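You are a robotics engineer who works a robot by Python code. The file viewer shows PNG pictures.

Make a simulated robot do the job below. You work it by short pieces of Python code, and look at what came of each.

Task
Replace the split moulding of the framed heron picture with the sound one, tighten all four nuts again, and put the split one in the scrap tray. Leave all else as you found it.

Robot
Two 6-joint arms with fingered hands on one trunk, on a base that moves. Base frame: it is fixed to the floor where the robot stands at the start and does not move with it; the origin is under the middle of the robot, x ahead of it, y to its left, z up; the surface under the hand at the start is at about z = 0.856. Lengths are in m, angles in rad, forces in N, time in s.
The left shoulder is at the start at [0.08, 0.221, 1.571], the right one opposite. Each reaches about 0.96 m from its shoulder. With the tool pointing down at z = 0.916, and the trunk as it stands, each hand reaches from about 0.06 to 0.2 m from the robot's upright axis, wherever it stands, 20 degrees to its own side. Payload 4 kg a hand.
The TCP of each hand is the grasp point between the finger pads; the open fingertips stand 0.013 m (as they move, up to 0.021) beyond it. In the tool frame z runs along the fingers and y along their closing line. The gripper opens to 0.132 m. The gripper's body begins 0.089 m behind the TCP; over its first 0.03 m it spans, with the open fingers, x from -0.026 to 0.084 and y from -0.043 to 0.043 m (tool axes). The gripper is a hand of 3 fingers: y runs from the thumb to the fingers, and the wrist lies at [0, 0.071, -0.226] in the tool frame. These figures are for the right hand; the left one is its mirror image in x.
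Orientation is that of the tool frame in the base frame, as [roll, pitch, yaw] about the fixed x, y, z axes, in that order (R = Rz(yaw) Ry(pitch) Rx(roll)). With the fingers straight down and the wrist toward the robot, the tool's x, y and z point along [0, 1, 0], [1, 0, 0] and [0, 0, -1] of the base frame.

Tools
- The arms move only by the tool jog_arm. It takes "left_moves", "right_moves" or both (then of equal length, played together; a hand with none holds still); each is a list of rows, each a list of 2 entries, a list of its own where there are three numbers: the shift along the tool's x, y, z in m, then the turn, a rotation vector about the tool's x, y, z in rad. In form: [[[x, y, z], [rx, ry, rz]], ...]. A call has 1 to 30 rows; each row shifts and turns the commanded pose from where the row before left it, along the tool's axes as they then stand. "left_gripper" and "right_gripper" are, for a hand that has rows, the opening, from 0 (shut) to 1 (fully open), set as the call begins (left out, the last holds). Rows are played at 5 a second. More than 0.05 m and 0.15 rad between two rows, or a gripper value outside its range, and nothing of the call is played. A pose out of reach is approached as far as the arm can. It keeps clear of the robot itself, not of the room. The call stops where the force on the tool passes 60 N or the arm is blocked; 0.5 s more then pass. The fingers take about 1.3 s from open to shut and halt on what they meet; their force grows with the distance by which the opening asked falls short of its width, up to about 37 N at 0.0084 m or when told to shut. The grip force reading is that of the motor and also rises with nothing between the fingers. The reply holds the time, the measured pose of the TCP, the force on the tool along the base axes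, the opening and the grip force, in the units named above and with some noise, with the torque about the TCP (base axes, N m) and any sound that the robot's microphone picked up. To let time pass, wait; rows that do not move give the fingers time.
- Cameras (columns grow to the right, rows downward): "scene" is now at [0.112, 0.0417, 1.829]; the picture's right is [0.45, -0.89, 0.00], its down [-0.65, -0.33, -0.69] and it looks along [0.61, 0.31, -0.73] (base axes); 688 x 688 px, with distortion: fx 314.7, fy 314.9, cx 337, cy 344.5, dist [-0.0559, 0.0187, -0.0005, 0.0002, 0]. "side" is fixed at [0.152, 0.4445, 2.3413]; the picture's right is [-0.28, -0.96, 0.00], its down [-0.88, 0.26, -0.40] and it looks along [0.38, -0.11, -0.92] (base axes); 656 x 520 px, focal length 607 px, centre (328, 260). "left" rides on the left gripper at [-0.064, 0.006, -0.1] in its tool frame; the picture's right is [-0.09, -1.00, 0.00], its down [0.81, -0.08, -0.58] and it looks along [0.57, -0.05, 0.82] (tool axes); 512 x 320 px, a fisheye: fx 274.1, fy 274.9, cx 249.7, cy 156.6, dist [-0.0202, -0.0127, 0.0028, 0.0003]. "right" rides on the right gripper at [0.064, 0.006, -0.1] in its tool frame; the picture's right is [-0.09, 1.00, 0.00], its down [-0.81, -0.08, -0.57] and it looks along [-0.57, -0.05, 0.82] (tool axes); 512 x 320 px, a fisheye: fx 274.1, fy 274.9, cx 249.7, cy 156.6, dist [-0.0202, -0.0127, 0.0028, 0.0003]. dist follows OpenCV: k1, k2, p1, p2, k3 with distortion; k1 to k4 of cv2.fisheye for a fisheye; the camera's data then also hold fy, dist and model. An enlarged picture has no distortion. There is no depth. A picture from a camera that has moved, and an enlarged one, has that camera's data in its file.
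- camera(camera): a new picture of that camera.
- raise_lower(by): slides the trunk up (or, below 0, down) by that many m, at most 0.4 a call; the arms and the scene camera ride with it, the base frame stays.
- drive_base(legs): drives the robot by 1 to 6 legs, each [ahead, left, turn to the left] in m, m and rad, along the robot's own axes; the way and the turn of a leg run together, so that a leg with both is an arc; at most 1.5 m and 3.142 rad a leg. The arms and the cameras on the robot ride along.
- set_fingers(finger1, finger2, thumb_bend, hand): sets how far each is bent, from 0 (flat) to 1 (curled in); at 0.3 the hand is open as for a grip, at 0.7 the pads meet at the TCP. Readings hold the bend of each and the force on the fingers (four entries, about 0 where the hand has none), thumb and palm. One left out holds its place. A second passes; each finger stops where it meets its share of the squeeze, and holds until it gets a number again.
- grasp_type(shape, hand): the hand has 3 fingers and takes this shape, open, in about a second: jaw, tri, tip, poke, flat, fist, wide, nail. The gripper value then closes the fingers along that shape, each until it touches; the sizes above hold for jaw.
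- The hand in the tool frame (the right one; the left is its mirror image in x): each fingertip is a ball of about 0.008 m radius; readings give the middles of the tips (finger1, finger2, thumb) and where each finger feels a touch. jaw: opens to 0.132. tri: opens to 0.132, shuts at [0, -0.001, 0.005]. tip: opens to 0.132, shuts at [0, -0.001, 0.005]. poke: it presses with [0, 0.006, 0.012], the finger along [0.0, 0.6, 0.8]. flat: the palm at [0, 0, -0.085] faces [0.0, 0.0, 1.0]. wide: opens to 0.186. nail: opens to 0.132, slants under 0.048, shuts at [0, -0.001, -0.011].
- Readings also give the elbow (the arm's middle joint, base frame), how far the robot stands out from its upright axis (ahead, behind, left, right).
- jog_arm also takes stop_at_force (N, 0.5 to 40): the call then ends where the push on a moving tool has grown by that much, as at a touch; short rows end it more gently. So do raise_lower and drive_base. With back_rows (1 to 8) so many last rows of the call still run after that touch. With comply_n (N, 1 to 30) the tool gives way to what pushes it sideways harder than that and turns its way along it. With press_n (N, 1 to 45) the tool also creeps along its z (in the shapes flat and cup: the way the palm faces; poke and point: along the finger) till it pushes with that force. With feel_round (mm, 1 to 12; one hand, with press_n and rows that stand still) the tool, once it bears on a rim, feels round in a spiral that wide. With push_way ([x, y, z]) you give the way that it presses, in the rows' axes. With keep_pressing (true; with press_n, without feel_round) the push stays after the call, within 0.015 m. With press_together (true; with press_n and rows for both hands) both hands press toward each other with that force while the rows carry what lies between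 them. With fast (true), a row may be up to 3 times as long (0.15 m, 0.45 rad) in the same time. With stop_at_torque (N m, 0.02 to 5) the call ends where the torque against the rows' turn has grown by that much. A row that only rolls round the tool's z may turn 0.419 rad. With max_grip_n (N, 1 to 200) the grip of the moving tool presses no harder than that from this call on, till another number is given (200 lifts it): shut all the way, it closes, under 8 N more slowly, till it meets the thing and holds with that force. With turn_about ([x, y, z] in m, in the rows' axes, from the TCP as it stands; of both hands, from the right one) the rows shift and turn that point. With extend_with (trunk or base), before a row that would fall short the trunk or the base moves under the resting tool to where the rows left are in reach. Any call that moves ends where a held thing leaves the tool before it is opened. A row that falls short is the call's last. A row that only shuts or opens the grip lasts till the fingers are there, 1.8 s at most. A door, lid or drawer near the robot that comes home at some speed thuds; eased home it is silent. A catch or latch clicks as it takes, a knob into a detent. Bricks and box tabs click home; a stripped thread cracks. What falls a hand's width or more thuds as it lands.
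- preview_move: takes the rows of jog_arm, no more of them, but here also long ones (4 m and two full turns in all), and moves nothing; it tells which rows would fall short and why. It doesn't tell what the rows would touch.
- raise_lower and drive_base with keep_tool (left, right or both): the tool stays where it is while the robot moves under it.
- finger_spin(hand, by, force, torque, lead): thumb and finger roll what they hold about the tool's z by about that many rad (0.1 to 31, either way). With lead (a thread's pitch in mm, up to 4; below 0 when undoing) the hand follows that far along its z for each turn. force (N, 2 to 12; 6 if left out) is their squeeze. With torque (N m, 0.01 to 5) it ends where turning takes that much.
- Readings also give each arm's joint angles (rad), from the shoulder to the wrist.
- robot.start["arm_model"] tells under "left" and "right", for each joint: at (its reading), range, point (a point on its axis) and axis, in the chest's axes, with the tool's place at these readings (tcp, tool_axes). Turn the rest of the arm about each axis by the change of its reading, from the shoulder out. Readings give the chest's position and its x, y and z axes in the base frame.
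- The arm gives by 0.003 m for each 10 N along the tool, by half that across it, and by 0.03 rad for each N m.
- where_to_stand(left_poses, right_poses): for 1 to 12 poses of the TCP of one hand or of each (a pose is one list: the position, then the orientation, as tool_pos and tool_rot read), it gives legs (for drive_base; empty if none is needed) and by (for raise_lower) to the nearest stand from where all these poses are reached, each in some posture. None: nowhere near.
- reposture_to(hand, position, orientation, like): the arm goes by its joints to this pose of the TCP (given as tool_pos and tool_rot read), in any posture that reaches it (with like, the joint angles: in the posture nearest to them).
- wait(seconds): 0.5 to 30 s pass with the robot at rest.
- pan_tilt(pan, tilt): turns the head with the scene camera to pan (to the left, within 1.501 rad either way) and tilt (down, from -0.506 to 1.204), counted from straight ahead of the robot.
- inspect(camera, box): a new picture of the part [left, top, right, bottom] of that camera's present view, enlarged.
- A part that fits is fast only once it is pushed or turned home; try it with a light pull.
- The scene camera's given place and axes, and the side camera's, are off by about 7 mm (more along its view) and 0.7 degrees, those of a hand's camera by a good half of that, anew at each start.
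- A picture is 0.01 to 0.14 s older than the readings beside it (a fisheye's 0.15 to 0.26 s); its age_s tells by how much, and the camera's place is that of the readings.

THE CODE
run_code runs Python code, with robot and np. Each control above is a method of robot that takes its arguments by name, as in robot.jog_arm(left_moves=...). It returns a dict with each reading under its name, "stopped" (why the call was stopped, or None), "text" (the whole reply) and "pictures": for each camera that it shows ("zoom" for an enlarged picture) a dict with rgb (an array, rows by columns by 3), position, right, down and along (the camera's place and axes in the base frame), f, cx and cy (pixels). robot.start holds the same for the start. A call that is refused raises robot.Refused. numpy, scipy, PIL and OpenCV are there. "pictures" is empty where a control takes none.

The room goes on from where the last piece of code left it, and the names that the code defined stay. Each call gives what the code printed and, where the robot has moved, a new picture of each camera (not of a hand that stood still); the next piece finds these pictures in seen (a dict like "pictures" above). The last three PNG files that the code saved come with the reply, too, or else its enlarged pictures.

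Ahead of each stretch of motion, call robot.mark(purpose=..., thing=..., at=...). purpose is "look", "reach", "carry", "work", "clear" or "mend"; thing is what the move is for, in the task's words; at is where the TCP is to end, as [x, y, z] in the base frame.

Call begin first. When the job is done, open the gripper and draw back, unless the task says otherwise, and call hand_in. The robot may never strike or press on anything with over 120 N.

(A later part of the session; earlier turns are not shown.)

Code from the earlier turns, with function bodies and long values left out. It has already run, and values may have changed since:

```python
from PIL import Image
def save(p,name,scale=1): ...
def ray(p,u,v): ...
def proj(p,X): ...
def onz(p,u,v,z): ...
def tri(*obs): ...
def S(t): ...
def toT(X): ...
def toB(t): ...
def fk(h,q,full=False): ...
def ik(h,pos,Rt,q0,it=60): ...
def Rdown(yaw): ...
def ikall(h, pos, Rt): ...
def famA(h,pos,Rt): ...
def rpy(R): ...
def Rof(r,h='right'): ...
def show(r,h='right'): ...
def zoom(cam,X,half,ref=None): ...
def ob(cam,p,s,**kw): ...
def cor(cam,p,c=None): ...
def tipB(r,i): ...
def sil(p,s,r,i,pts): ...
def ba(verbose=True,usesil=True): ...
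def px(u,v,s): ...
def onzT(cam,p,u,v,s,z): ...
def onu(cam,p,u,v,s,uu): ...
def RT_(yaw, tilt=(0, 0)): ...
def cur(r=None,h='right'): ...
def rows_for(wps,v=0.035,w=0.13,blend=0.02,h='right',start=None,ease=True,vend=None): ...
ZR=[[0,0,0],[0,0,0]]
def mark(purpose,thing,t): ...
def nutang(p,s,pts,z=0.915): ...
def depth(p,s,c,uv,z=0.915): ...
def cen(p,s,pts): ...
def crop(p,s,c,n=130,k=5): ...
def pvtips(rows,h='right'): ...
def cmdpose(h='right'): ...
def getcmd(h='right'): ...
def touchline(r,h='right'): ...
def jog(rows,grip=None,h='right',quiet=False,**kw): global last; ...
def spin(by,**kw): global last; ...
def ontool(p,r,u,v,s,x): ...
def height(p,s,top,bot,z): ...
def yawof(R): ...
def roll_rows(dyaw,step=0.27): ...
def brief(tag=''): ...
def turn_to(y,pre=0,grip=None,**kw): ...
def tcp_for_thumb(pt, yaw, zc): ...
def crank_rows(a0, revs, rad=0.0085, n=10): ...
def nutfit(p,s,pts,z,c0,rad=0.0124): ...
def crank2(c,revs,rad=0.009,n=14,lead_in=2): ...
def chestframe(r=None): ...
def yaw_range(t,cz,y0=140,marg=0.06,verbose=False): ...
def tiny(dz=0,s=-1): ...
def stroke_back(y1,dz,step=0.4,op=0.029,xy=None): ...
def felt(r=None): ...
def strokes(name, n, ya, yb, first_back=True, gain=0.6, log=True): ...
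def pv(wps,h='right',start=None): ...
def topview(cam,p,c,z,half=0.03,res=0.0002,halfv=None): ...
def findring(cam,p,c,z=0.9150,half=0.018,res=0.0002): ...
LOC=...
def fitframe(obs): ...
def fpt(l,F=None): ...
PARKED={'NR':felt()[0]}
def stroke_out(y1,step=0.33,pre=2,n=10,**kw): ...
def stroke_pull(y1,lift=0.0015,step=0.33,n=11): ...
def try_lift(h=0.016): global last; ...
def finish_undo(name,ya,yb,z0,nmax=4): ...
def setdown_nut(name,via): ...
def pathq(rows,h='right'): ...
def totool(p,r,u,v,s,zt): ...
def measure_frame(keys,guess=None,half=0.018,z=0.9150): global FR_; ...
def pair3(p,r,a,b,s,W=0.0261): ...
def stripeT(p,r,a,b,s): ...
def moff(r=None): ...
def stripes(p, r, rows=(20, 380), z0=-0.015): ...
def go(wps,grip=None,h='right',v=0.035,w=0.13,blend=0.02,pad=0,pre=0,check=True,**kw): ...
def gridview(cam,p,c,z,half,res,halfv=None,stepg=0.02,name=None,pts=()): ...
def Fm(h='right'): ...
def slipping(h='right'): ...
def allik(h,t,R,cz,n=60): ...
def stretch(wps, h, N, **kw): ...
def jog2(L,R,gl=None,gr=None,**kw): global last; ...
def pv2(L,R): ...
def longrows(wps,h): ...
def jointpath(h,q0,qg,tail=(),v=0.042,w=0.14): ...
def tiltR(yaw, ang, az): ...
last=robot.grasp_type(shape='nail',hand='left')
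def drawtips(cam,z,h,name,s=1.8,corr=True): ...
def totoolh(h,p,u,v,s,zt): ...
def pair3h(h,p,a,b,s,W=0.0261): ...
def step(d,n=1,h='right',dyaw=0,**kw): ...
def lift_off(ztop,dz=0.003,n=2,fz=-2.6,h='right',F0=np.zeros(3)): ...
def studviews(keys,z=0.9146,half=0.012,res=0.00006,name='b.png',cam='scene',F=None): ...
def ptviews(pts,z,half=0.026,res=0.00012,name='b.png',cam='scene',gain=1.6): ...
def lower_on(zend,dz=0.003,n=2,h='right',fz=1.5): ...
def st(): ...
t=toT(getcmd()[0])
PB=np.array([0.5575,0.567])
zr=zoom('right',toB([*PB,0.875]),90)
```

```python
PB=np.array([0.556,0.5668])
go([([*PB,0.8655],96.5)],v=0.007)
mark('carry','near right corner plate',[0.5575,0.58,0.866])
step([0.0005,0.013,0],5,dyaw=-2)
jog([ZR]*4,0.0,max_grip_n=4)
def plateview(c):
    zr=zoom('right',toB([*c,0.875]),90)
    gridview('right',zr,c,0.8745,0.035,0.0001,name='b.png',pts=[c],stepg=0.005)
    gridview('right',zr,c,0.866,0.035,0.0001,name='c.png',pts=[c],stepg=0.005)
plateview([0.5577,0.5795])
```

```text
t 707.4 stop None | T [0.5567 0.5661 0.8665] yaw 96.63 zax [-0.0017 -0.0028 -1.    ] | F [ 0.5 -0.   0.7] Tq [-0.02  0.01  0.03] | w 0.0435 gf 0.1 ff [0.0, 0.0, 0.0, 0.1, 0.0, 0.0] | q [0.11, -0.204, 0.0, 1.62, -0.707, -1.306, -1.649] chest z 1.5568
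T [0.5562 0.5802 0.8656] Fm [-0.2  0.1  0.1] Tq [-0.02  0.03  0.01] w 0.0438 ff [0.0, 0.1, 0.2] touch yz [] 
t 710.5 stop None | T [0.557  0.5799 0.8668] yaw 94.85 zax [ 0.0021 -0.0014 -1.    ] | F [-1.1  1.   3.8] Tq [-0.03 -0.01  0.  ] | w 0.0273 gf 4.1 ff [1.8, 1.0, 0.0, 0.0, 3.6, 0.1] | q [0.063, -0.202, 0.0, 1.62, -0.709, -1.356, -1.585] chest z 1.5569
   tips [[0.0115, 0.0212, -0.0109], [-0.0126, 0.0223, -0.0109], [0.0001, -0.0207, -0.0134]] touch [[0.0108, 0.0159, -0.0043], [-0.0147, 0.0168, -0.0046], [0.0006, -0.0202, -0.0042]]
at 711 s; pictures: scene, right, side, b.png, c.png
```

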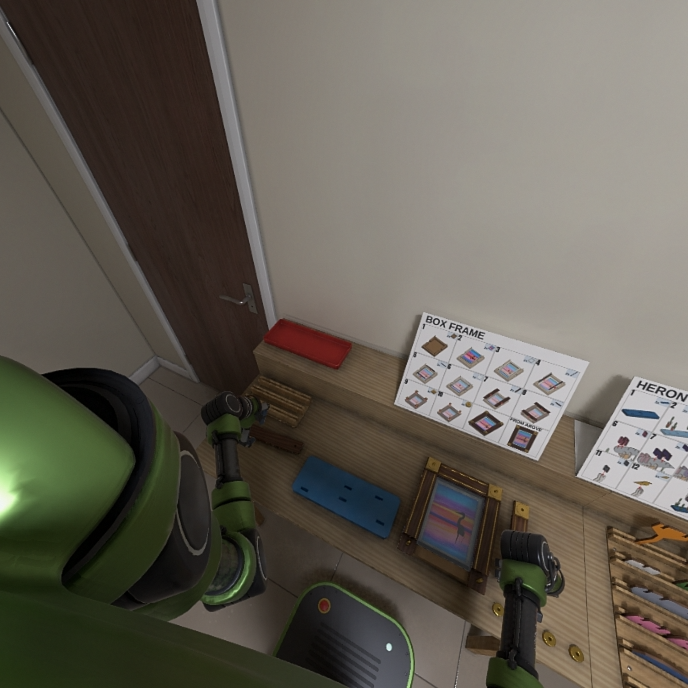

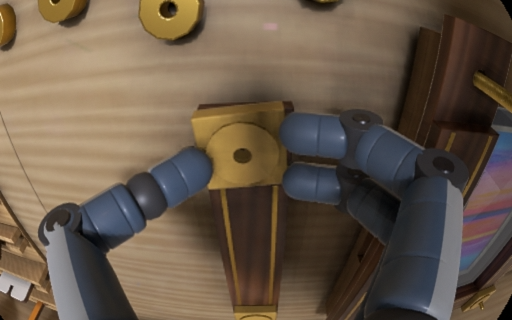

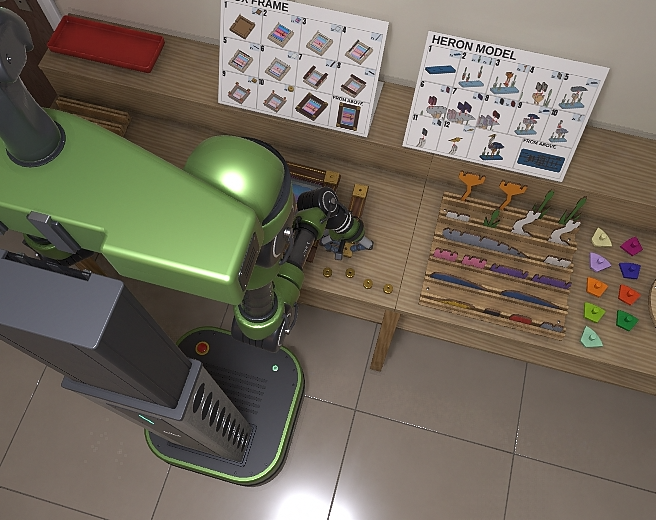

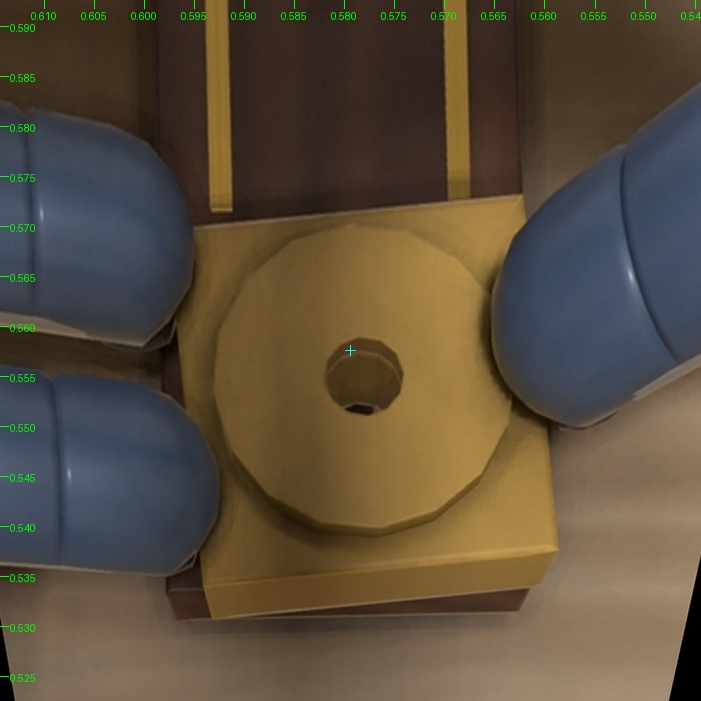

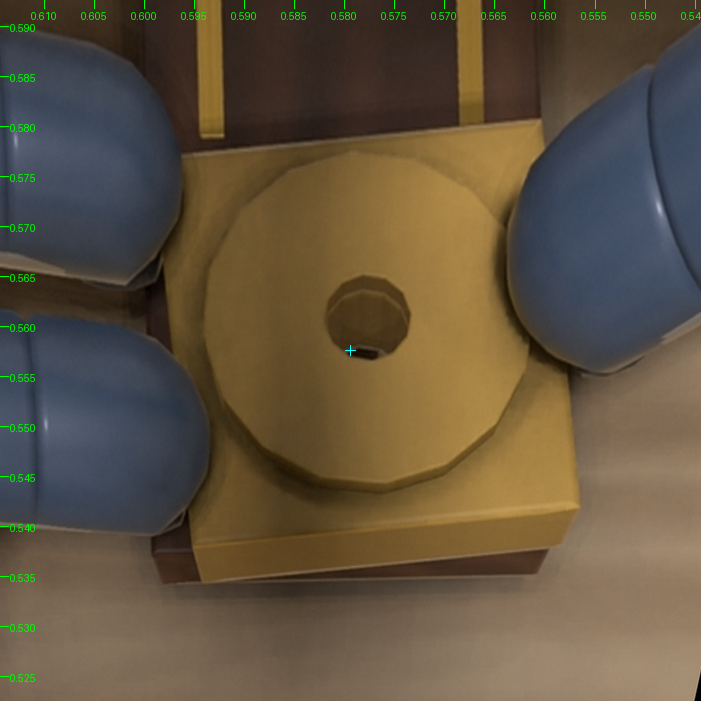

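```python
step([0,0,0.003],1)
step([0.0027,0.0019,0],2,dyaw=-4.8)
plateview([0.5577,0.5795])
```

```text
T [0.5554 0.579  0.8697] Fm [ 0.3  0.  -0.3] Tq [-0.01 -0.02  0.02] w 0.0264 ff [1.8, 0.8, 2.5] touch yz [[0.0159, -0.0041], [0.0161, -0.004], [-0.021, -0.0014]] 
T [0.5592 0.5822 0.8675] Fm [ 0.1  0.4 -0.8] Tq [-0.01  0.01  0.  ] w 0.0264 ff [1.9, 0.8, 2.5] touch yz [[0.0166, -0.0036], [0.0159, -0.004], [-0.02, -0.0024]]
at 712 s; pictures: scene, right, side, b.png, c.png
```

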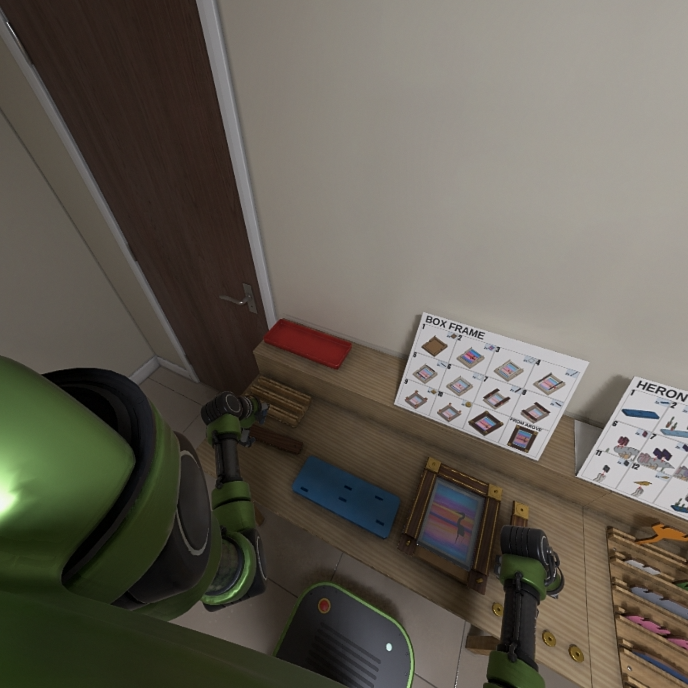

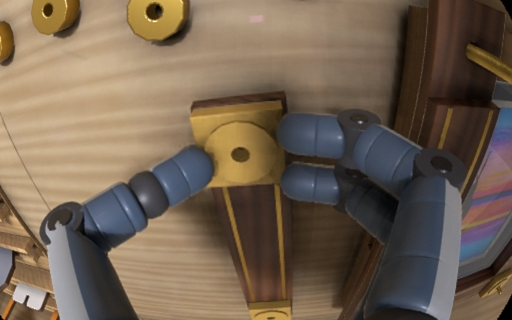

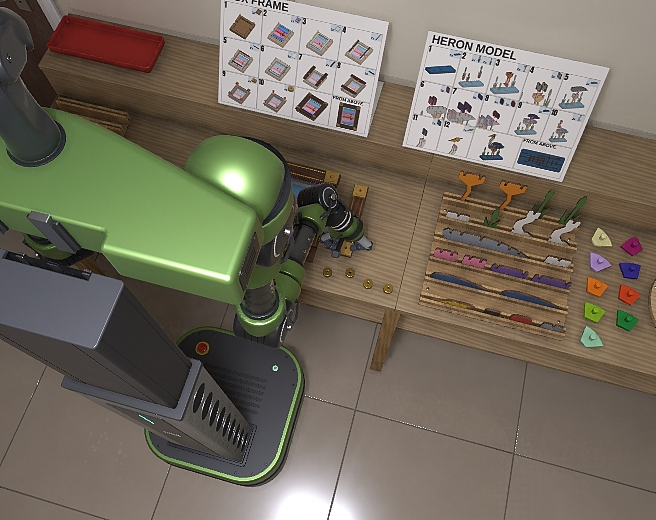

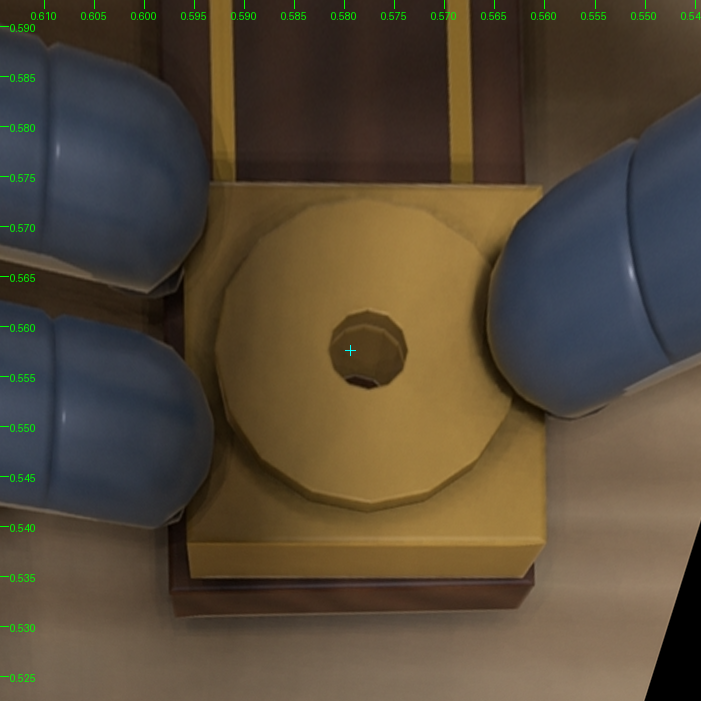

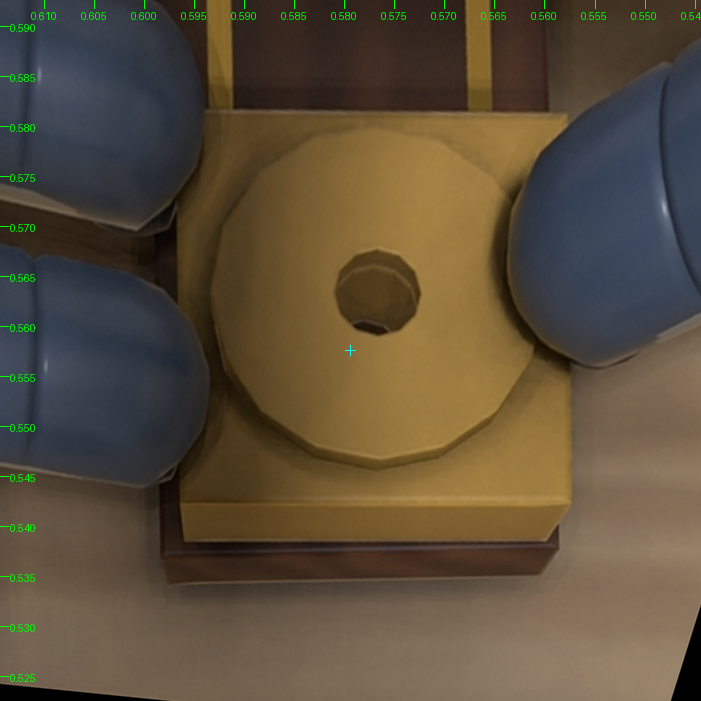

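```python
step([0.0002,0.0008,-0.0015],1)
mark('clear','near right corner plate',[0.559,0.582,0.89])
jog([ZR]*3,0.042)
plateview([0.5577,0.5795])
```

```text
T [0.5595 0.583  0.8668] Fm [0.1 0.3 1. ] Tq [-0.05  0.    0.03] w 0.0265 ff [1.8, 0.9, 3.4] touch yz [[0.0163, -0.0025], [0.0156, -0.0038], [-0.0199, -0.0033]] 
t 714.4 stop None | T [0.5594 0.583  0.8665] yaw 89.47 zax [-0.     -0.0026 -1.    ] | F [-0.4  0.  -0.4] Tq [-0.02 -0.01  0.01] | w 0.042 gf 0.0 ff [0.0, 0.0, 0.0, 0.0, 0.0, 0.0] | q [0.052, -0.178, 0.0, 1.599, -0.707, -1.424, -1.511] chest z 1.5568
at 714 s; pictures: scene, right, side, b.png, c.png
```

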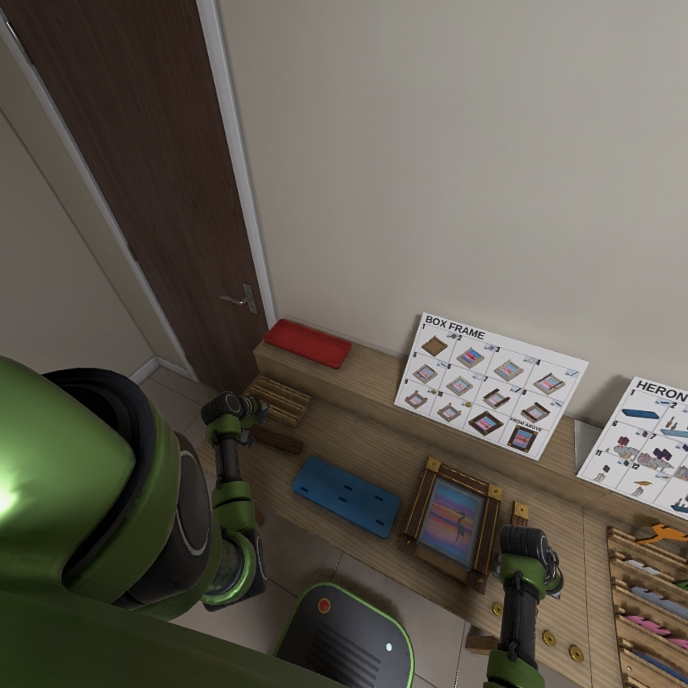

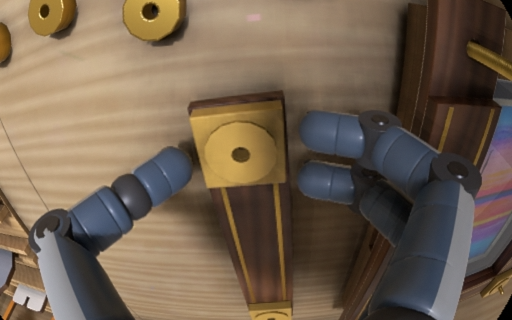

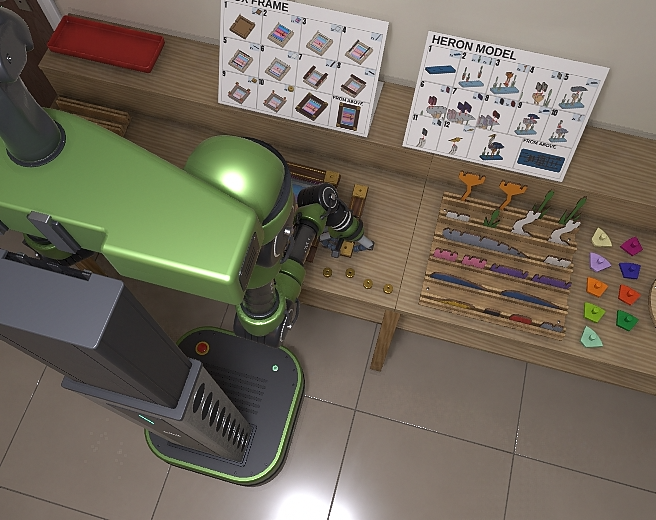

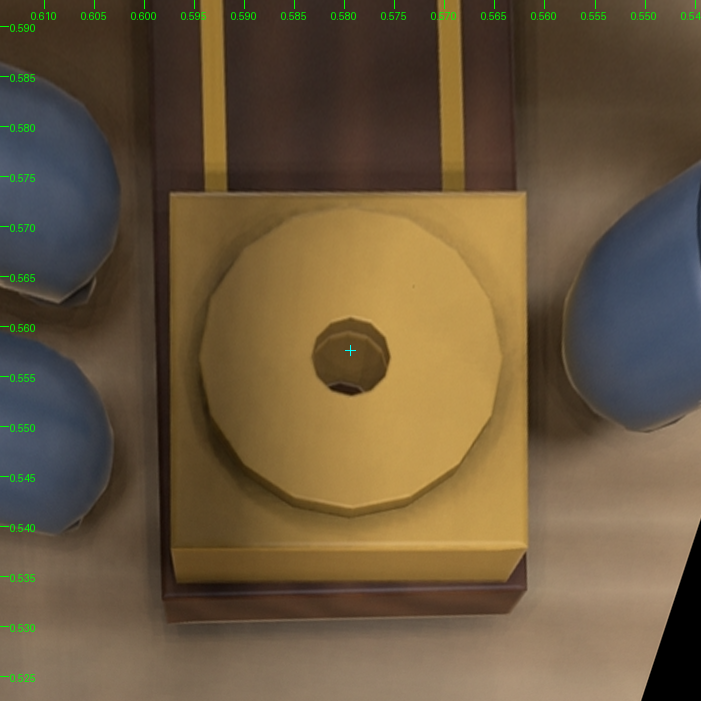

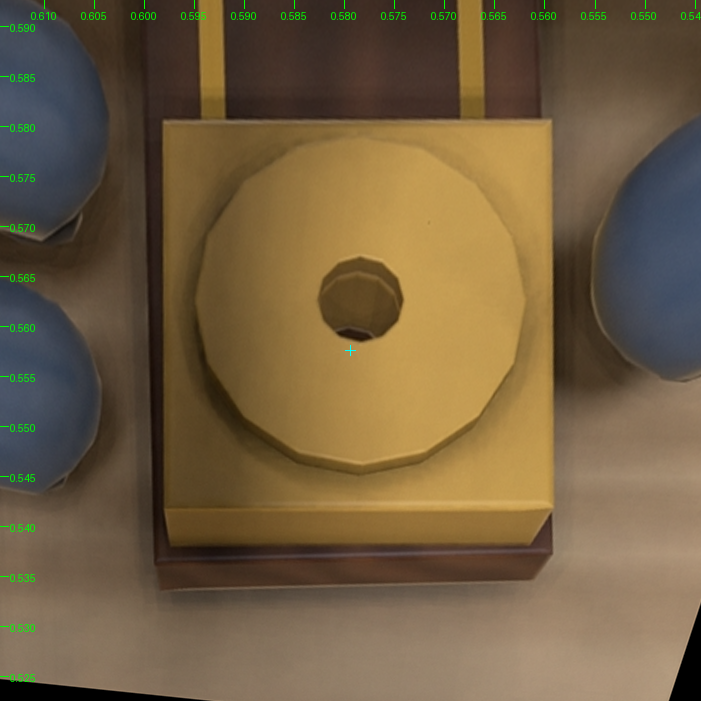

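```python
t=toT(getcmd()[0]); NS=np.array([0.6495,0.5795])
mark('reach','near short moulding',[*NS,0.847])
go([([t[0],t[1],0.888],None,0.012),([*NS,0.888],91,0.03),([*NS,0.875],91,0.01)],grip=0.044,blend=0.012,pad=2)
zr=zoom('right',cur()[0]+cur()[1]@np.array([0,0,0.005]),110); s=stripes(zr,last,rows=(20,200,380),z0=0.009); print(s,[toT(cur()[0]+cur()[1]@x) for x in s])
studviews(['FL','FR','NL','NR'])
ptviews([(0.7407,0.5805),(0.5607,0.5795)],0.8745,half=0.026,name='c.png',cam='side',gain=1.0)
print(yaw_range([0.5142,0.7605,0.91],1.557,170),yaw_range([0.5142,0.7605,0.876],1.557,170))
```

```text
t 716.3 stop None | T [0.6501 0.5788 0.8742] yaw 90.73 zax [-0.001  -0.0016 -1.    ] | F [-0.1 -0.2 -0.6] Tq [-0.02 -0.    0.  ] | w 0.0438 gf 0.1 ff [0.0, 0.0, 0.0, 0.0, 0.0, 0.0] | q [0.049, 0.056, 0.0, 1.379, -0.707, -1.424, -1.532] chest z 1.5568
[[ 0.0474  0.0018  0.0086]
 [ 0.013   0.0023  0.0088]
 [-0.0381  0.0029  0.0092]] [array([0.6027, 0.58  , 0.8657]), array([0.6371, 0.5809, 0.8654]), array([0.6881, 0.5822, 0.865 ])]
FL [0.7461 0.8458]
FR [0.7423 0.6658]
NL [0.5161 0.8506]
NR [0.5123 0.6706]
[85, 190] [75, 190]
at 716 s; pictures: scene, right, side, b.png, c.png
```

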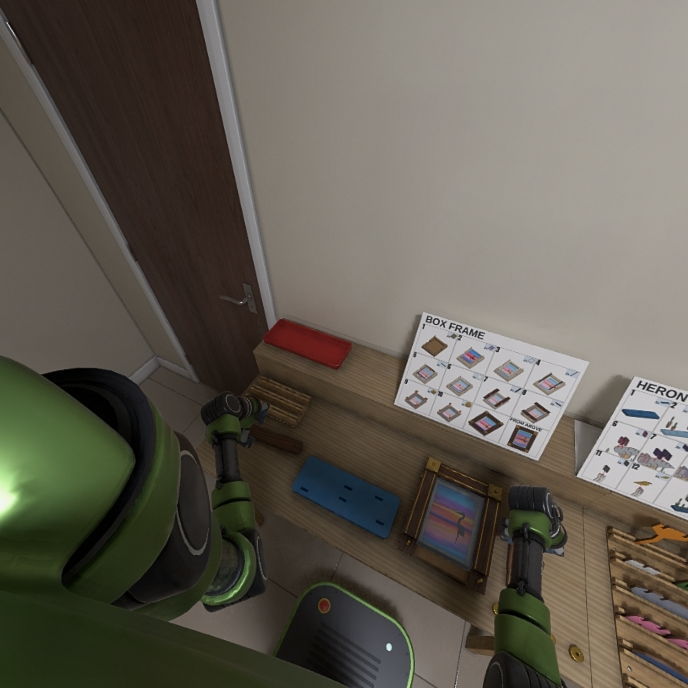

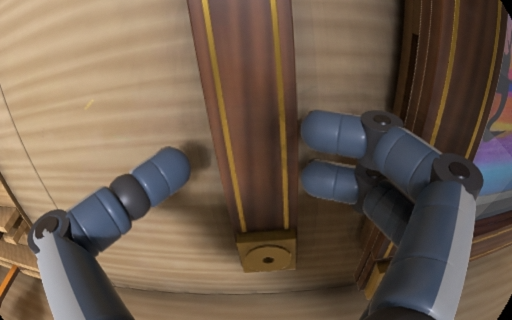

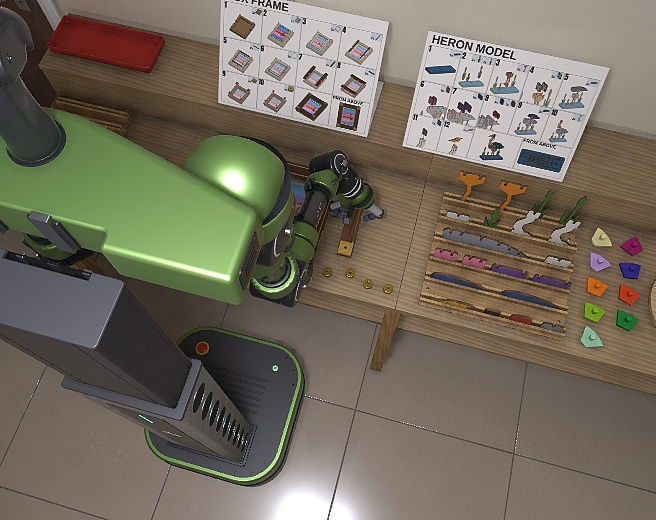

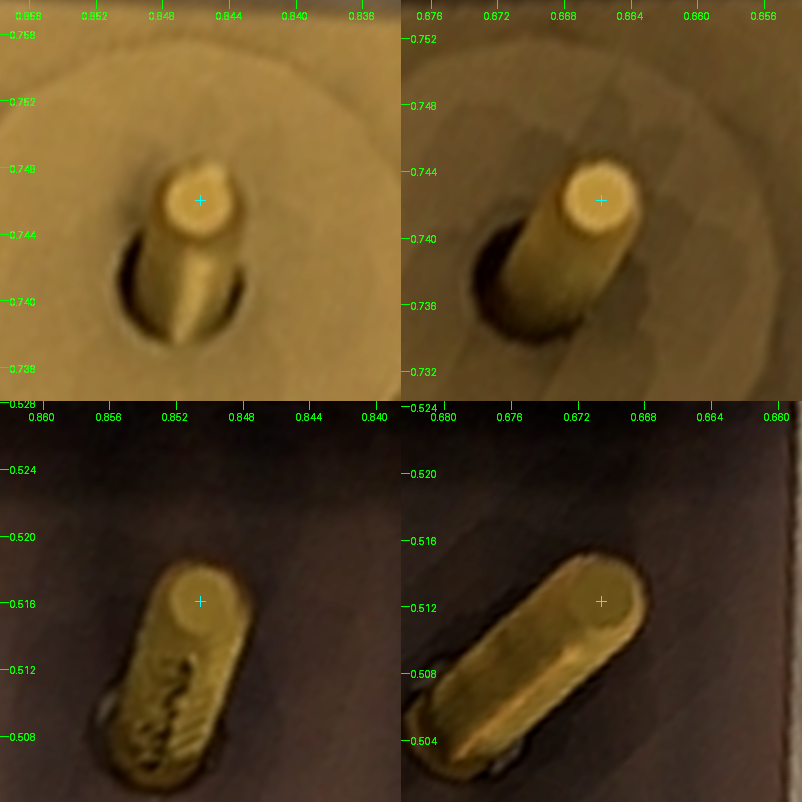

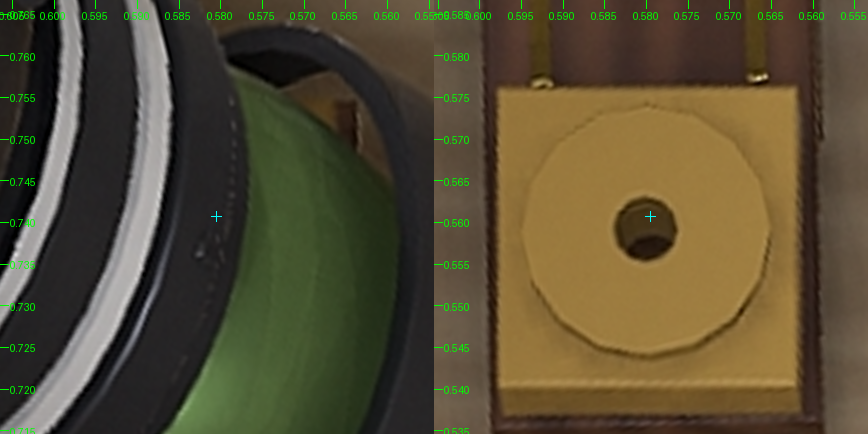

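```python
NS=np.array([0.6495,0.5815])
go([([*NS,0.868],91.6),([*NS,0.852],91.6)],v=0.005,blend=0.001,grip=0.0435,stop_at_force=4,check=False)
if not last['stopped']:
    go([([*NS,0.8472],91.6)],v=0.0025,pad=1,check=False)
print(toT(getcmd()[0]))
zr=zoom('right',cur()[0]+cur()[1]@np.array([0,0,-0.011]),130)
```

```text
t 717.9 stop None | T [0.6499 0.5813 0.8518] yaw 91.59 zax [-0.004   0.0005 -1.    ] | F [-0.7 -1.8  0.6] Tq [ 0.14 -0.01  0.02] | w 0.0438 gf 0.0 ff [0.1, 1.5, 0.0, 0.0, 0.1, 0.0] | q [0.044, 0.072, 0.0, 1.293, -0.714, -1.365, -1.496] chest z 1.5569
   tips [[0.0116, 0.0296, -0.0109], [-0.0117, 0.03, -0.0109], [-0.0008, -0.0309, -0.0123]] touch [None, [-0.0126, 0.0674, -0.0411], None]
t 718.8 stop None | T [0.6498 0.5806 0.8493] yaw 91.59 zax [-0.0001  0.0046 -1.    ] | F [-0.3 -3.5  3.8] Tq [ 0.27 -0.   -0.02] | w 0.044 gf 0.0 ff [0.1, 3.4, 0.0, 0.0, 1.3, 0.1] | q [0.047, 0.075, 0.0, 1.279, -0.71, -1.354, -1.492] chest z 1.5569
   tips [[0.0116, 0.0296, -0.0109], [-0.0117, 0.03, -0.0109], [-0.0008, -0.0309, -0.0123]] touch [None, [-0.0118, 0.0687, -0.0431], [-0.0016, -0.0314, -0.0007]]
[0.6495 0.5815 0.8472]
at 719 s; pictures: scene, right, side, 1018_zoom.png
```

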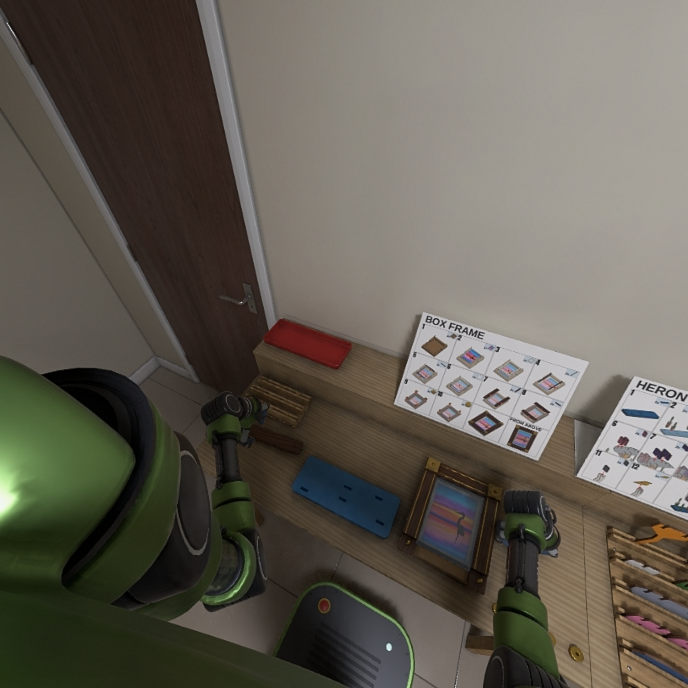

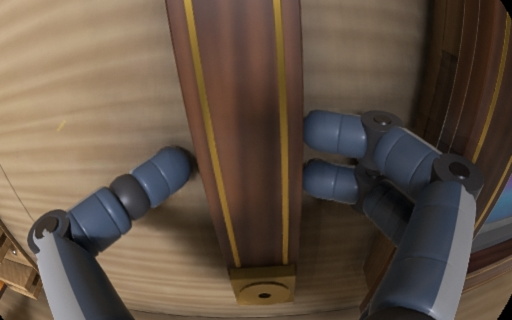

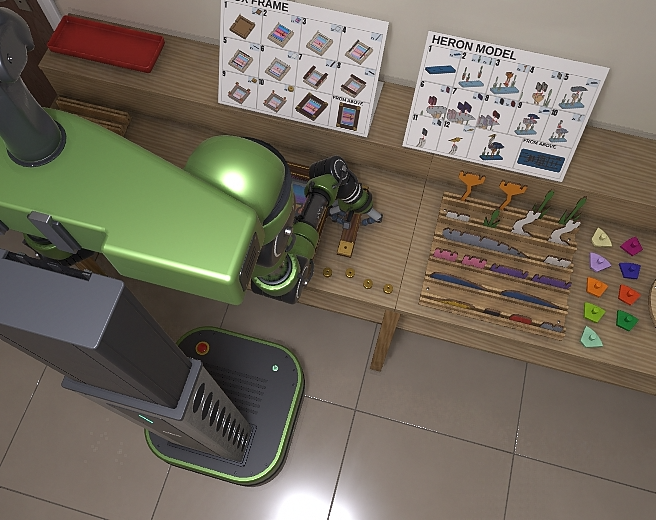

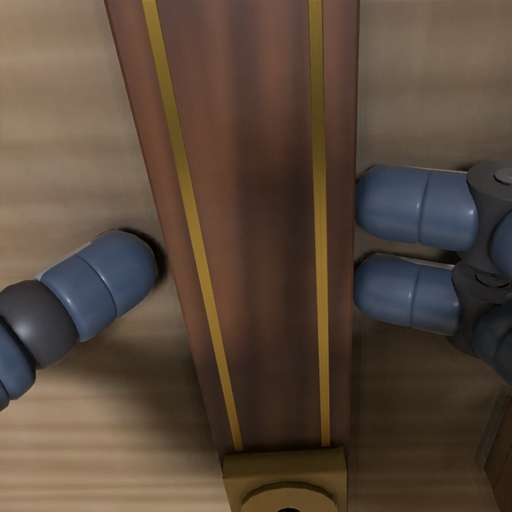

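```python
jog([[[0,-0.0005,0.0003],[0,0,0]]]+[ZR]*4,0.0,max_grip_n=12); s=st()
c=np.array([0.5142,0.7605])
mark('carry','near short moulding',[*c,0.876])
t=toT(getcmd()[0])
go([([t[0],t[1]-0.002,0.868],None)],v=0.007,pad=1); s=st()
wps=[([t[0],t[1]-0.003,0.935],None,0.02),([0.60,0.66,0.938],125),([*c,0.932],178.8),([*c,0.912],178.8,0.01)]
rows=rows_for(wps,0.028,0.12,0.018,start=getcmd()); Q=pathq(rows); print(len(rows),Q[:,6].max(),Q[:,7].min(),Q[-1]); print(robot.preview_move(right_moves=rows)['text'][:200])
```

```text
t 720.6 stop None | T [0.6506 0.5791 0.848 ] yaw 91.59 zax [-0.005   0.0005 -1.    ] | F [0.3 0.2 1.3] Tq [0.04 0.06 0.  ] | w 0.0324 gf 11.9 ff [5.5, 4.8, 0.1, 0.0, 10.2, 0.1] | q [0.044, 0.077, 0.0, 1.271, -0.717, -1.354, -1.487] chest z 1.5568
   tips [[0.0119, 0.0236, -0.0113], [-0.0115, 0.0232, -0.0109], [0.0004, -0.0245, -0.0127]] touch [[0.013, 0.0192, -0.0041], [-0.0099, 0.0192, -0.0046], [0.0001, -0.0208, -0.0132]]
   pitch -0.1 deg  top -0.0194  y -0.0005 yawoff 0.04
t 722.0 stop None | T [0.6492 0.5784 0.8669] yaw 91.59 zax [-0.004  -0.0007 -1.    ] | F [ 0.2 -1.1 -0.4] Tq [0.   0.01 0.  ] | w 0.0317 gf 11.8 ff [4.8, 5.1, 0.1, 0.0, 9.8, 0.1] | q [0.049, 0.054, 0.0, 1.36, -0.71, -1.398, -1.532] chest z 1.5568
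   tips [[0.0119, 0.0236, -0.0113], [-0.0115, 0.0232, -0.0109], [0.0004, -0.0245, -0.0127]] touch [[0.0118, 0.0187, -0.0049], [-0.0101, 0.019, -0.0042], [-0.0008, -0.0204, -0.013]]
   pitch 0.7 deg  top -0.0202  y -0.0007 yawoff 0.18
19 4.453848059893994e-05 0.46379850120553767 [-0.4673 -0.4423  1.9355 -0.3927 -0.8946 -2.507   0.      0.495 ]
every row is in reach
right fingertips at the last pose, as now bent (base frame): [[0.808, 0.386, 0.923], [0.822, 0.405, 0.923], [0.855, 0.37, 0.925]]
at 722 s; pictures: scene, right, side, 1022_zoom.png, 1025_zoom.png
```

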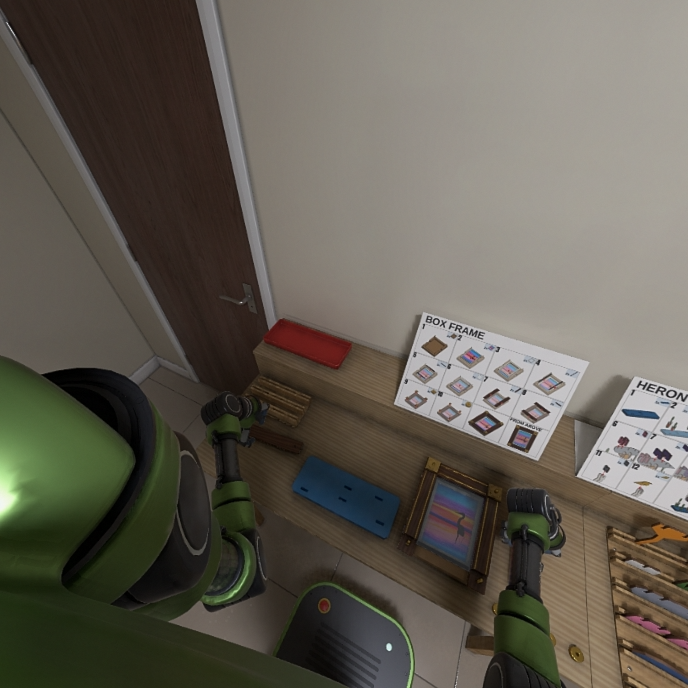

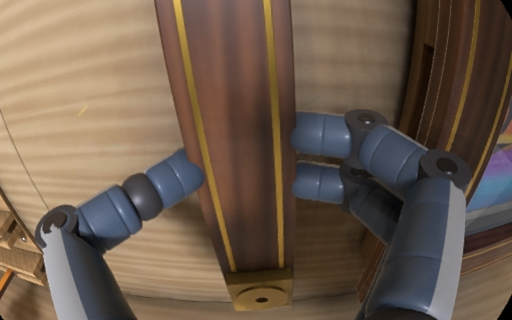

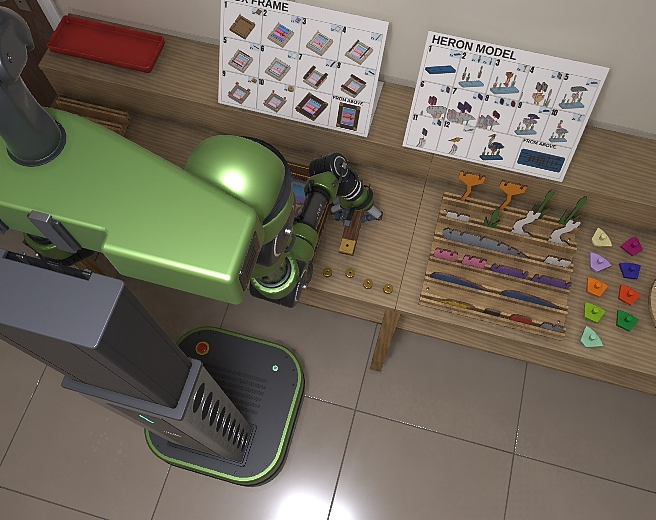

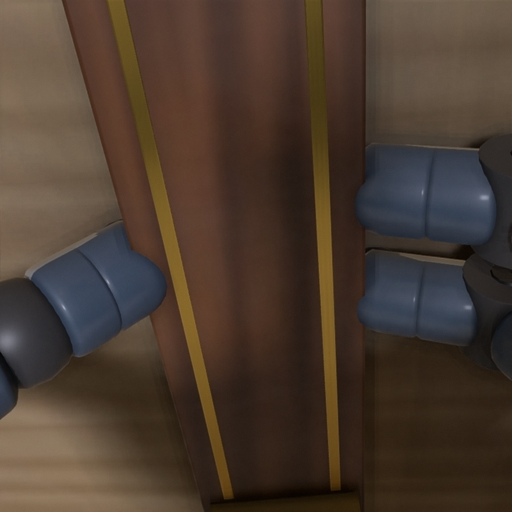

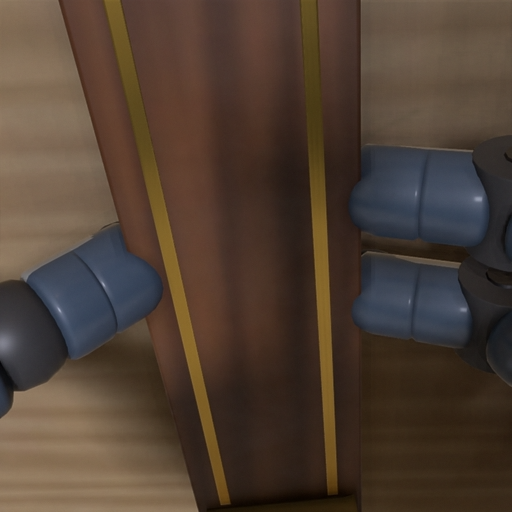

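```python
jog(rows+[ZR]); s=st()
def holes_now(s):
    P,Q=cur(); zc=toT(getcmd()[0])[2]*0.5+0.5*toT(P)[2]; k=(s[0,2]-s[2,2])/(s[0,0]-s[2,0]); top=np.interp(0,s[::-1,0],s[::-1,2])
    return [zc-(top+k*x)+0.0085 for x in (-0.09,0.09)]
zl_,zr_=holes_now(s); print(zl_,zr_)
ptviews([fpt(LOC['NL'])],zl_,name='a.png'); ptviews([fpt(LOC['NR'])],zr_,name='b.png'); ptviews([fpt(LOC['NR'])],zr_,name='c.png',cam='side',gain=1.0)
```

```text
t 726.3 stop None | T [0.5135 0.7598 0.9108] yaw 178.92 zax [-0.0004 -0.001  -1.    ] | F [ 0.  -0.4 -1.3] Tq [0.02 0.   0.01] | w 0.0309 gf 12.2 ff [5.0, 4.3, 0.1, 0.1, 9.4, 0.0] | q [-0.459, -0.454, 0.0, 1.941, -0.389, -0.881, -2.513] chest z 1.5568
   tips [[0.0116, 0.0222, -0.0104], [-0.0115, 0.0232, -0.0109], [0.0008, -0.025, -0.0116]] touch [[0.0126, 0.019, -0.0036], [-0.0116, 0.0176, -0.0045], [0.0009, -0.0208, -0.0114]]
   pitch -0.6 deg  top -0.0193  y -0.0016 yawoff 0.05
0.9382190736844362 0.9401245067423847
at 726 s; pictures: scene, right, side, a.png, b.png, c.png
```

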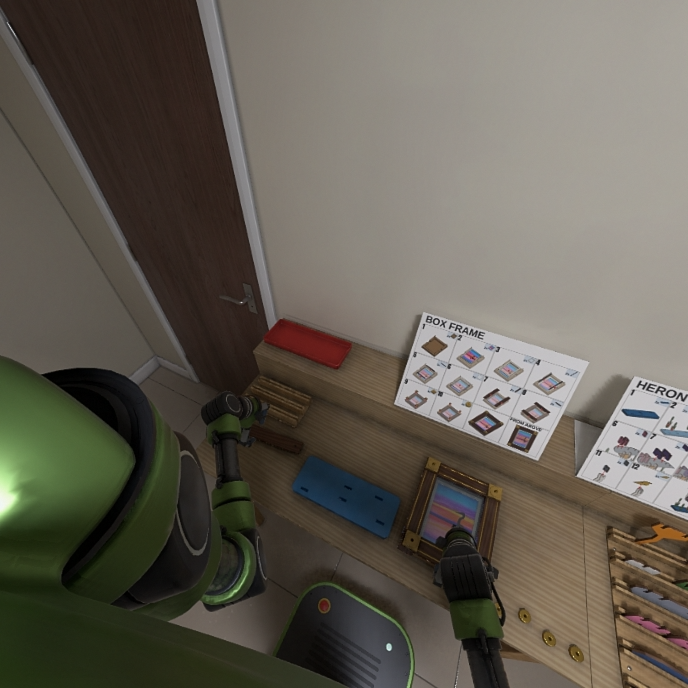

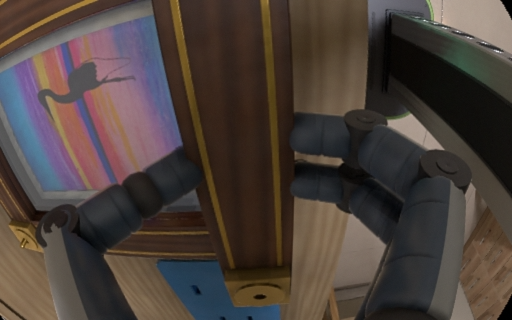

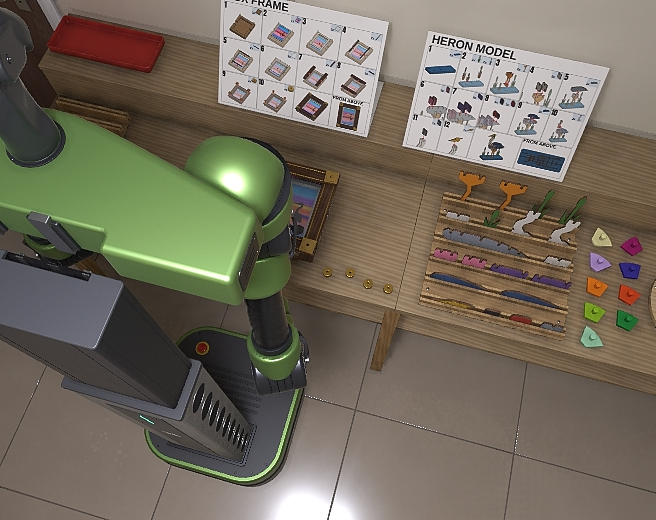

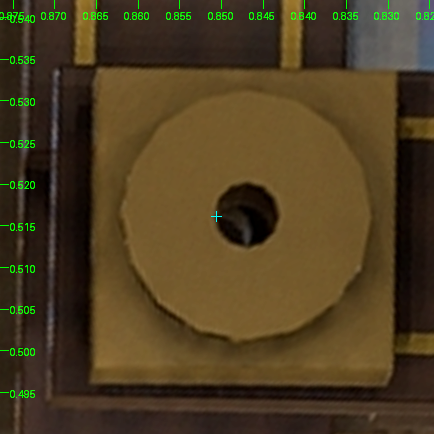

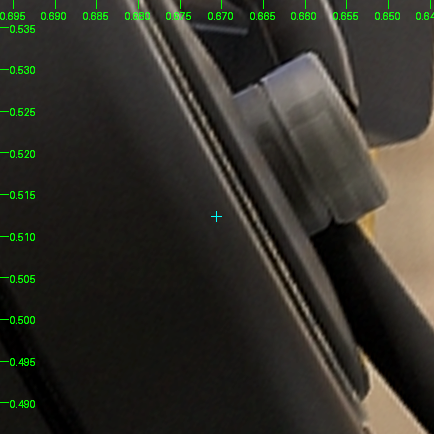

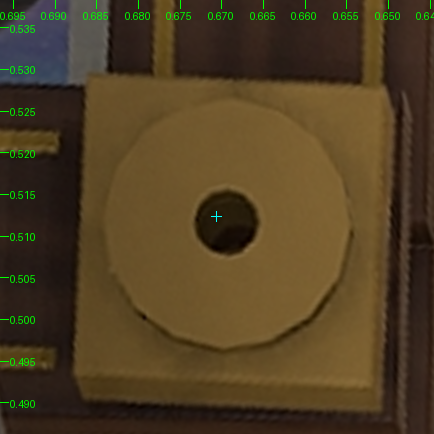

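```python
for k in ('FL','FR','NL'):
    g=PARKED[k]; o=[]
    for cam,hf in (('scene',57),('side',50)):
        zz=zoom(cam,toB([*g,0.862]),hf); o.append(findring(cam,zz,g,0.862,0.015))
    print(k,o,o[1][0]-o[0][0])
zz=zoom('scene',toB([0.514,0.76,0.93]),57)
im=gridview('scene',zz,[0.514,0.76],zl_-0.0085+0.001,0.035,0.0002,0.125,stepg=0.01); Image.fromarray(np.clip(np.array(im)*1.8,0,255).astype(np.uint8)).save('a.png')
zz=zoom('side',toB([0.514,0.70,0.93]),50)
im=gridview('side',zz,[0.514,0.70],zl_-0.0085+0.001,0.035,0.00015,0.065,stepg=0.01); Image.fromarray(np.clip(np.array(im)*1.5,0,255).astype(np.uint8)).save('b.png')
print(s,[toT(cur()[0]+cur()[1]@x) for x in s],toT(getcmd()[0]),yawof(getcmd()[1]))
```

```text
FL [(array([0.4803, 0.5993]), 0.35), (array([0.4837, 0.6099]), 0.77)] [0.0034 0.0106]
FR [(array([0.4981, 0.5511]), 0.75), (array([0.4977, 0.5517]), 0.77)] [-0.0004  0.0006]
NL [(array([0.4805, 0.4983]), 0.74), (array([0.4801, 0.4991]), 0.77)] [-0.0004  0.0008]
[[ 0.0451 -0.0016 -0.0198]
 [ 0.0175 -0.0016 -0.0195]
 [-0.0241 -0.0015 -0.019 ]] [array([0.5142, 0.7148, 0.9306]), array([0.5147, 0.7423, 0.9303]), array([0.5155, 0.784 , 0.9298])] [0.5142 0.7605 0.912 ] 178.80000000000004
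at 726 s; pictures: a.png, b.png
```

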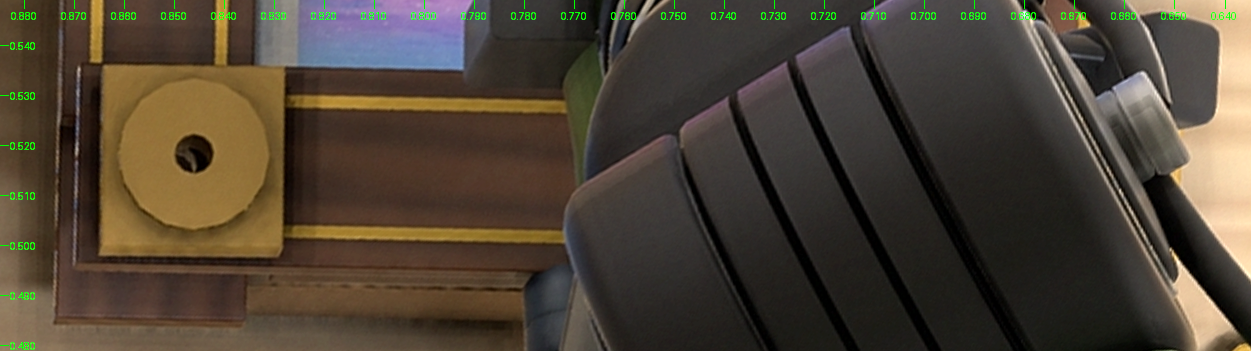

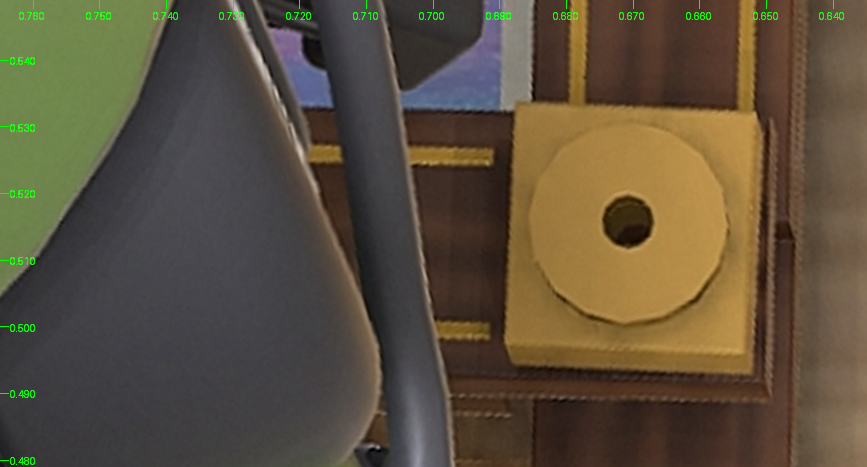

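```python
step([0,0.0026,-0.006],3); s=st()
zl_,zr_=holes_now(s); print(zl_,zr_)
ptviews([fpt(LOC['NL'])],zl_,name='a.png'); ptviews([fpt(LOC['NR'])+[-0.0004,0.0007]],zr_,name='c.png',cam='side',gain=1.0)
```

```text
T [0.5147 0.7641 0.9069] Fm [ 0.  0. -1.] Tq [-0.02  0.01 -0.02] w 0.031 ff [5.3, 4.2, 9.4] touch yz [[0.0191, -0.0039], [0.0198, -0.0036], [-0.0208, -0.0121]] 
   pitch -1.1 deg  top -0.0166  y -0.0016 yawoff 0.00
0.9297448937515982 0.9332784095323047
at 727 s; pictures: scene, right, side, a.png, c.png
```

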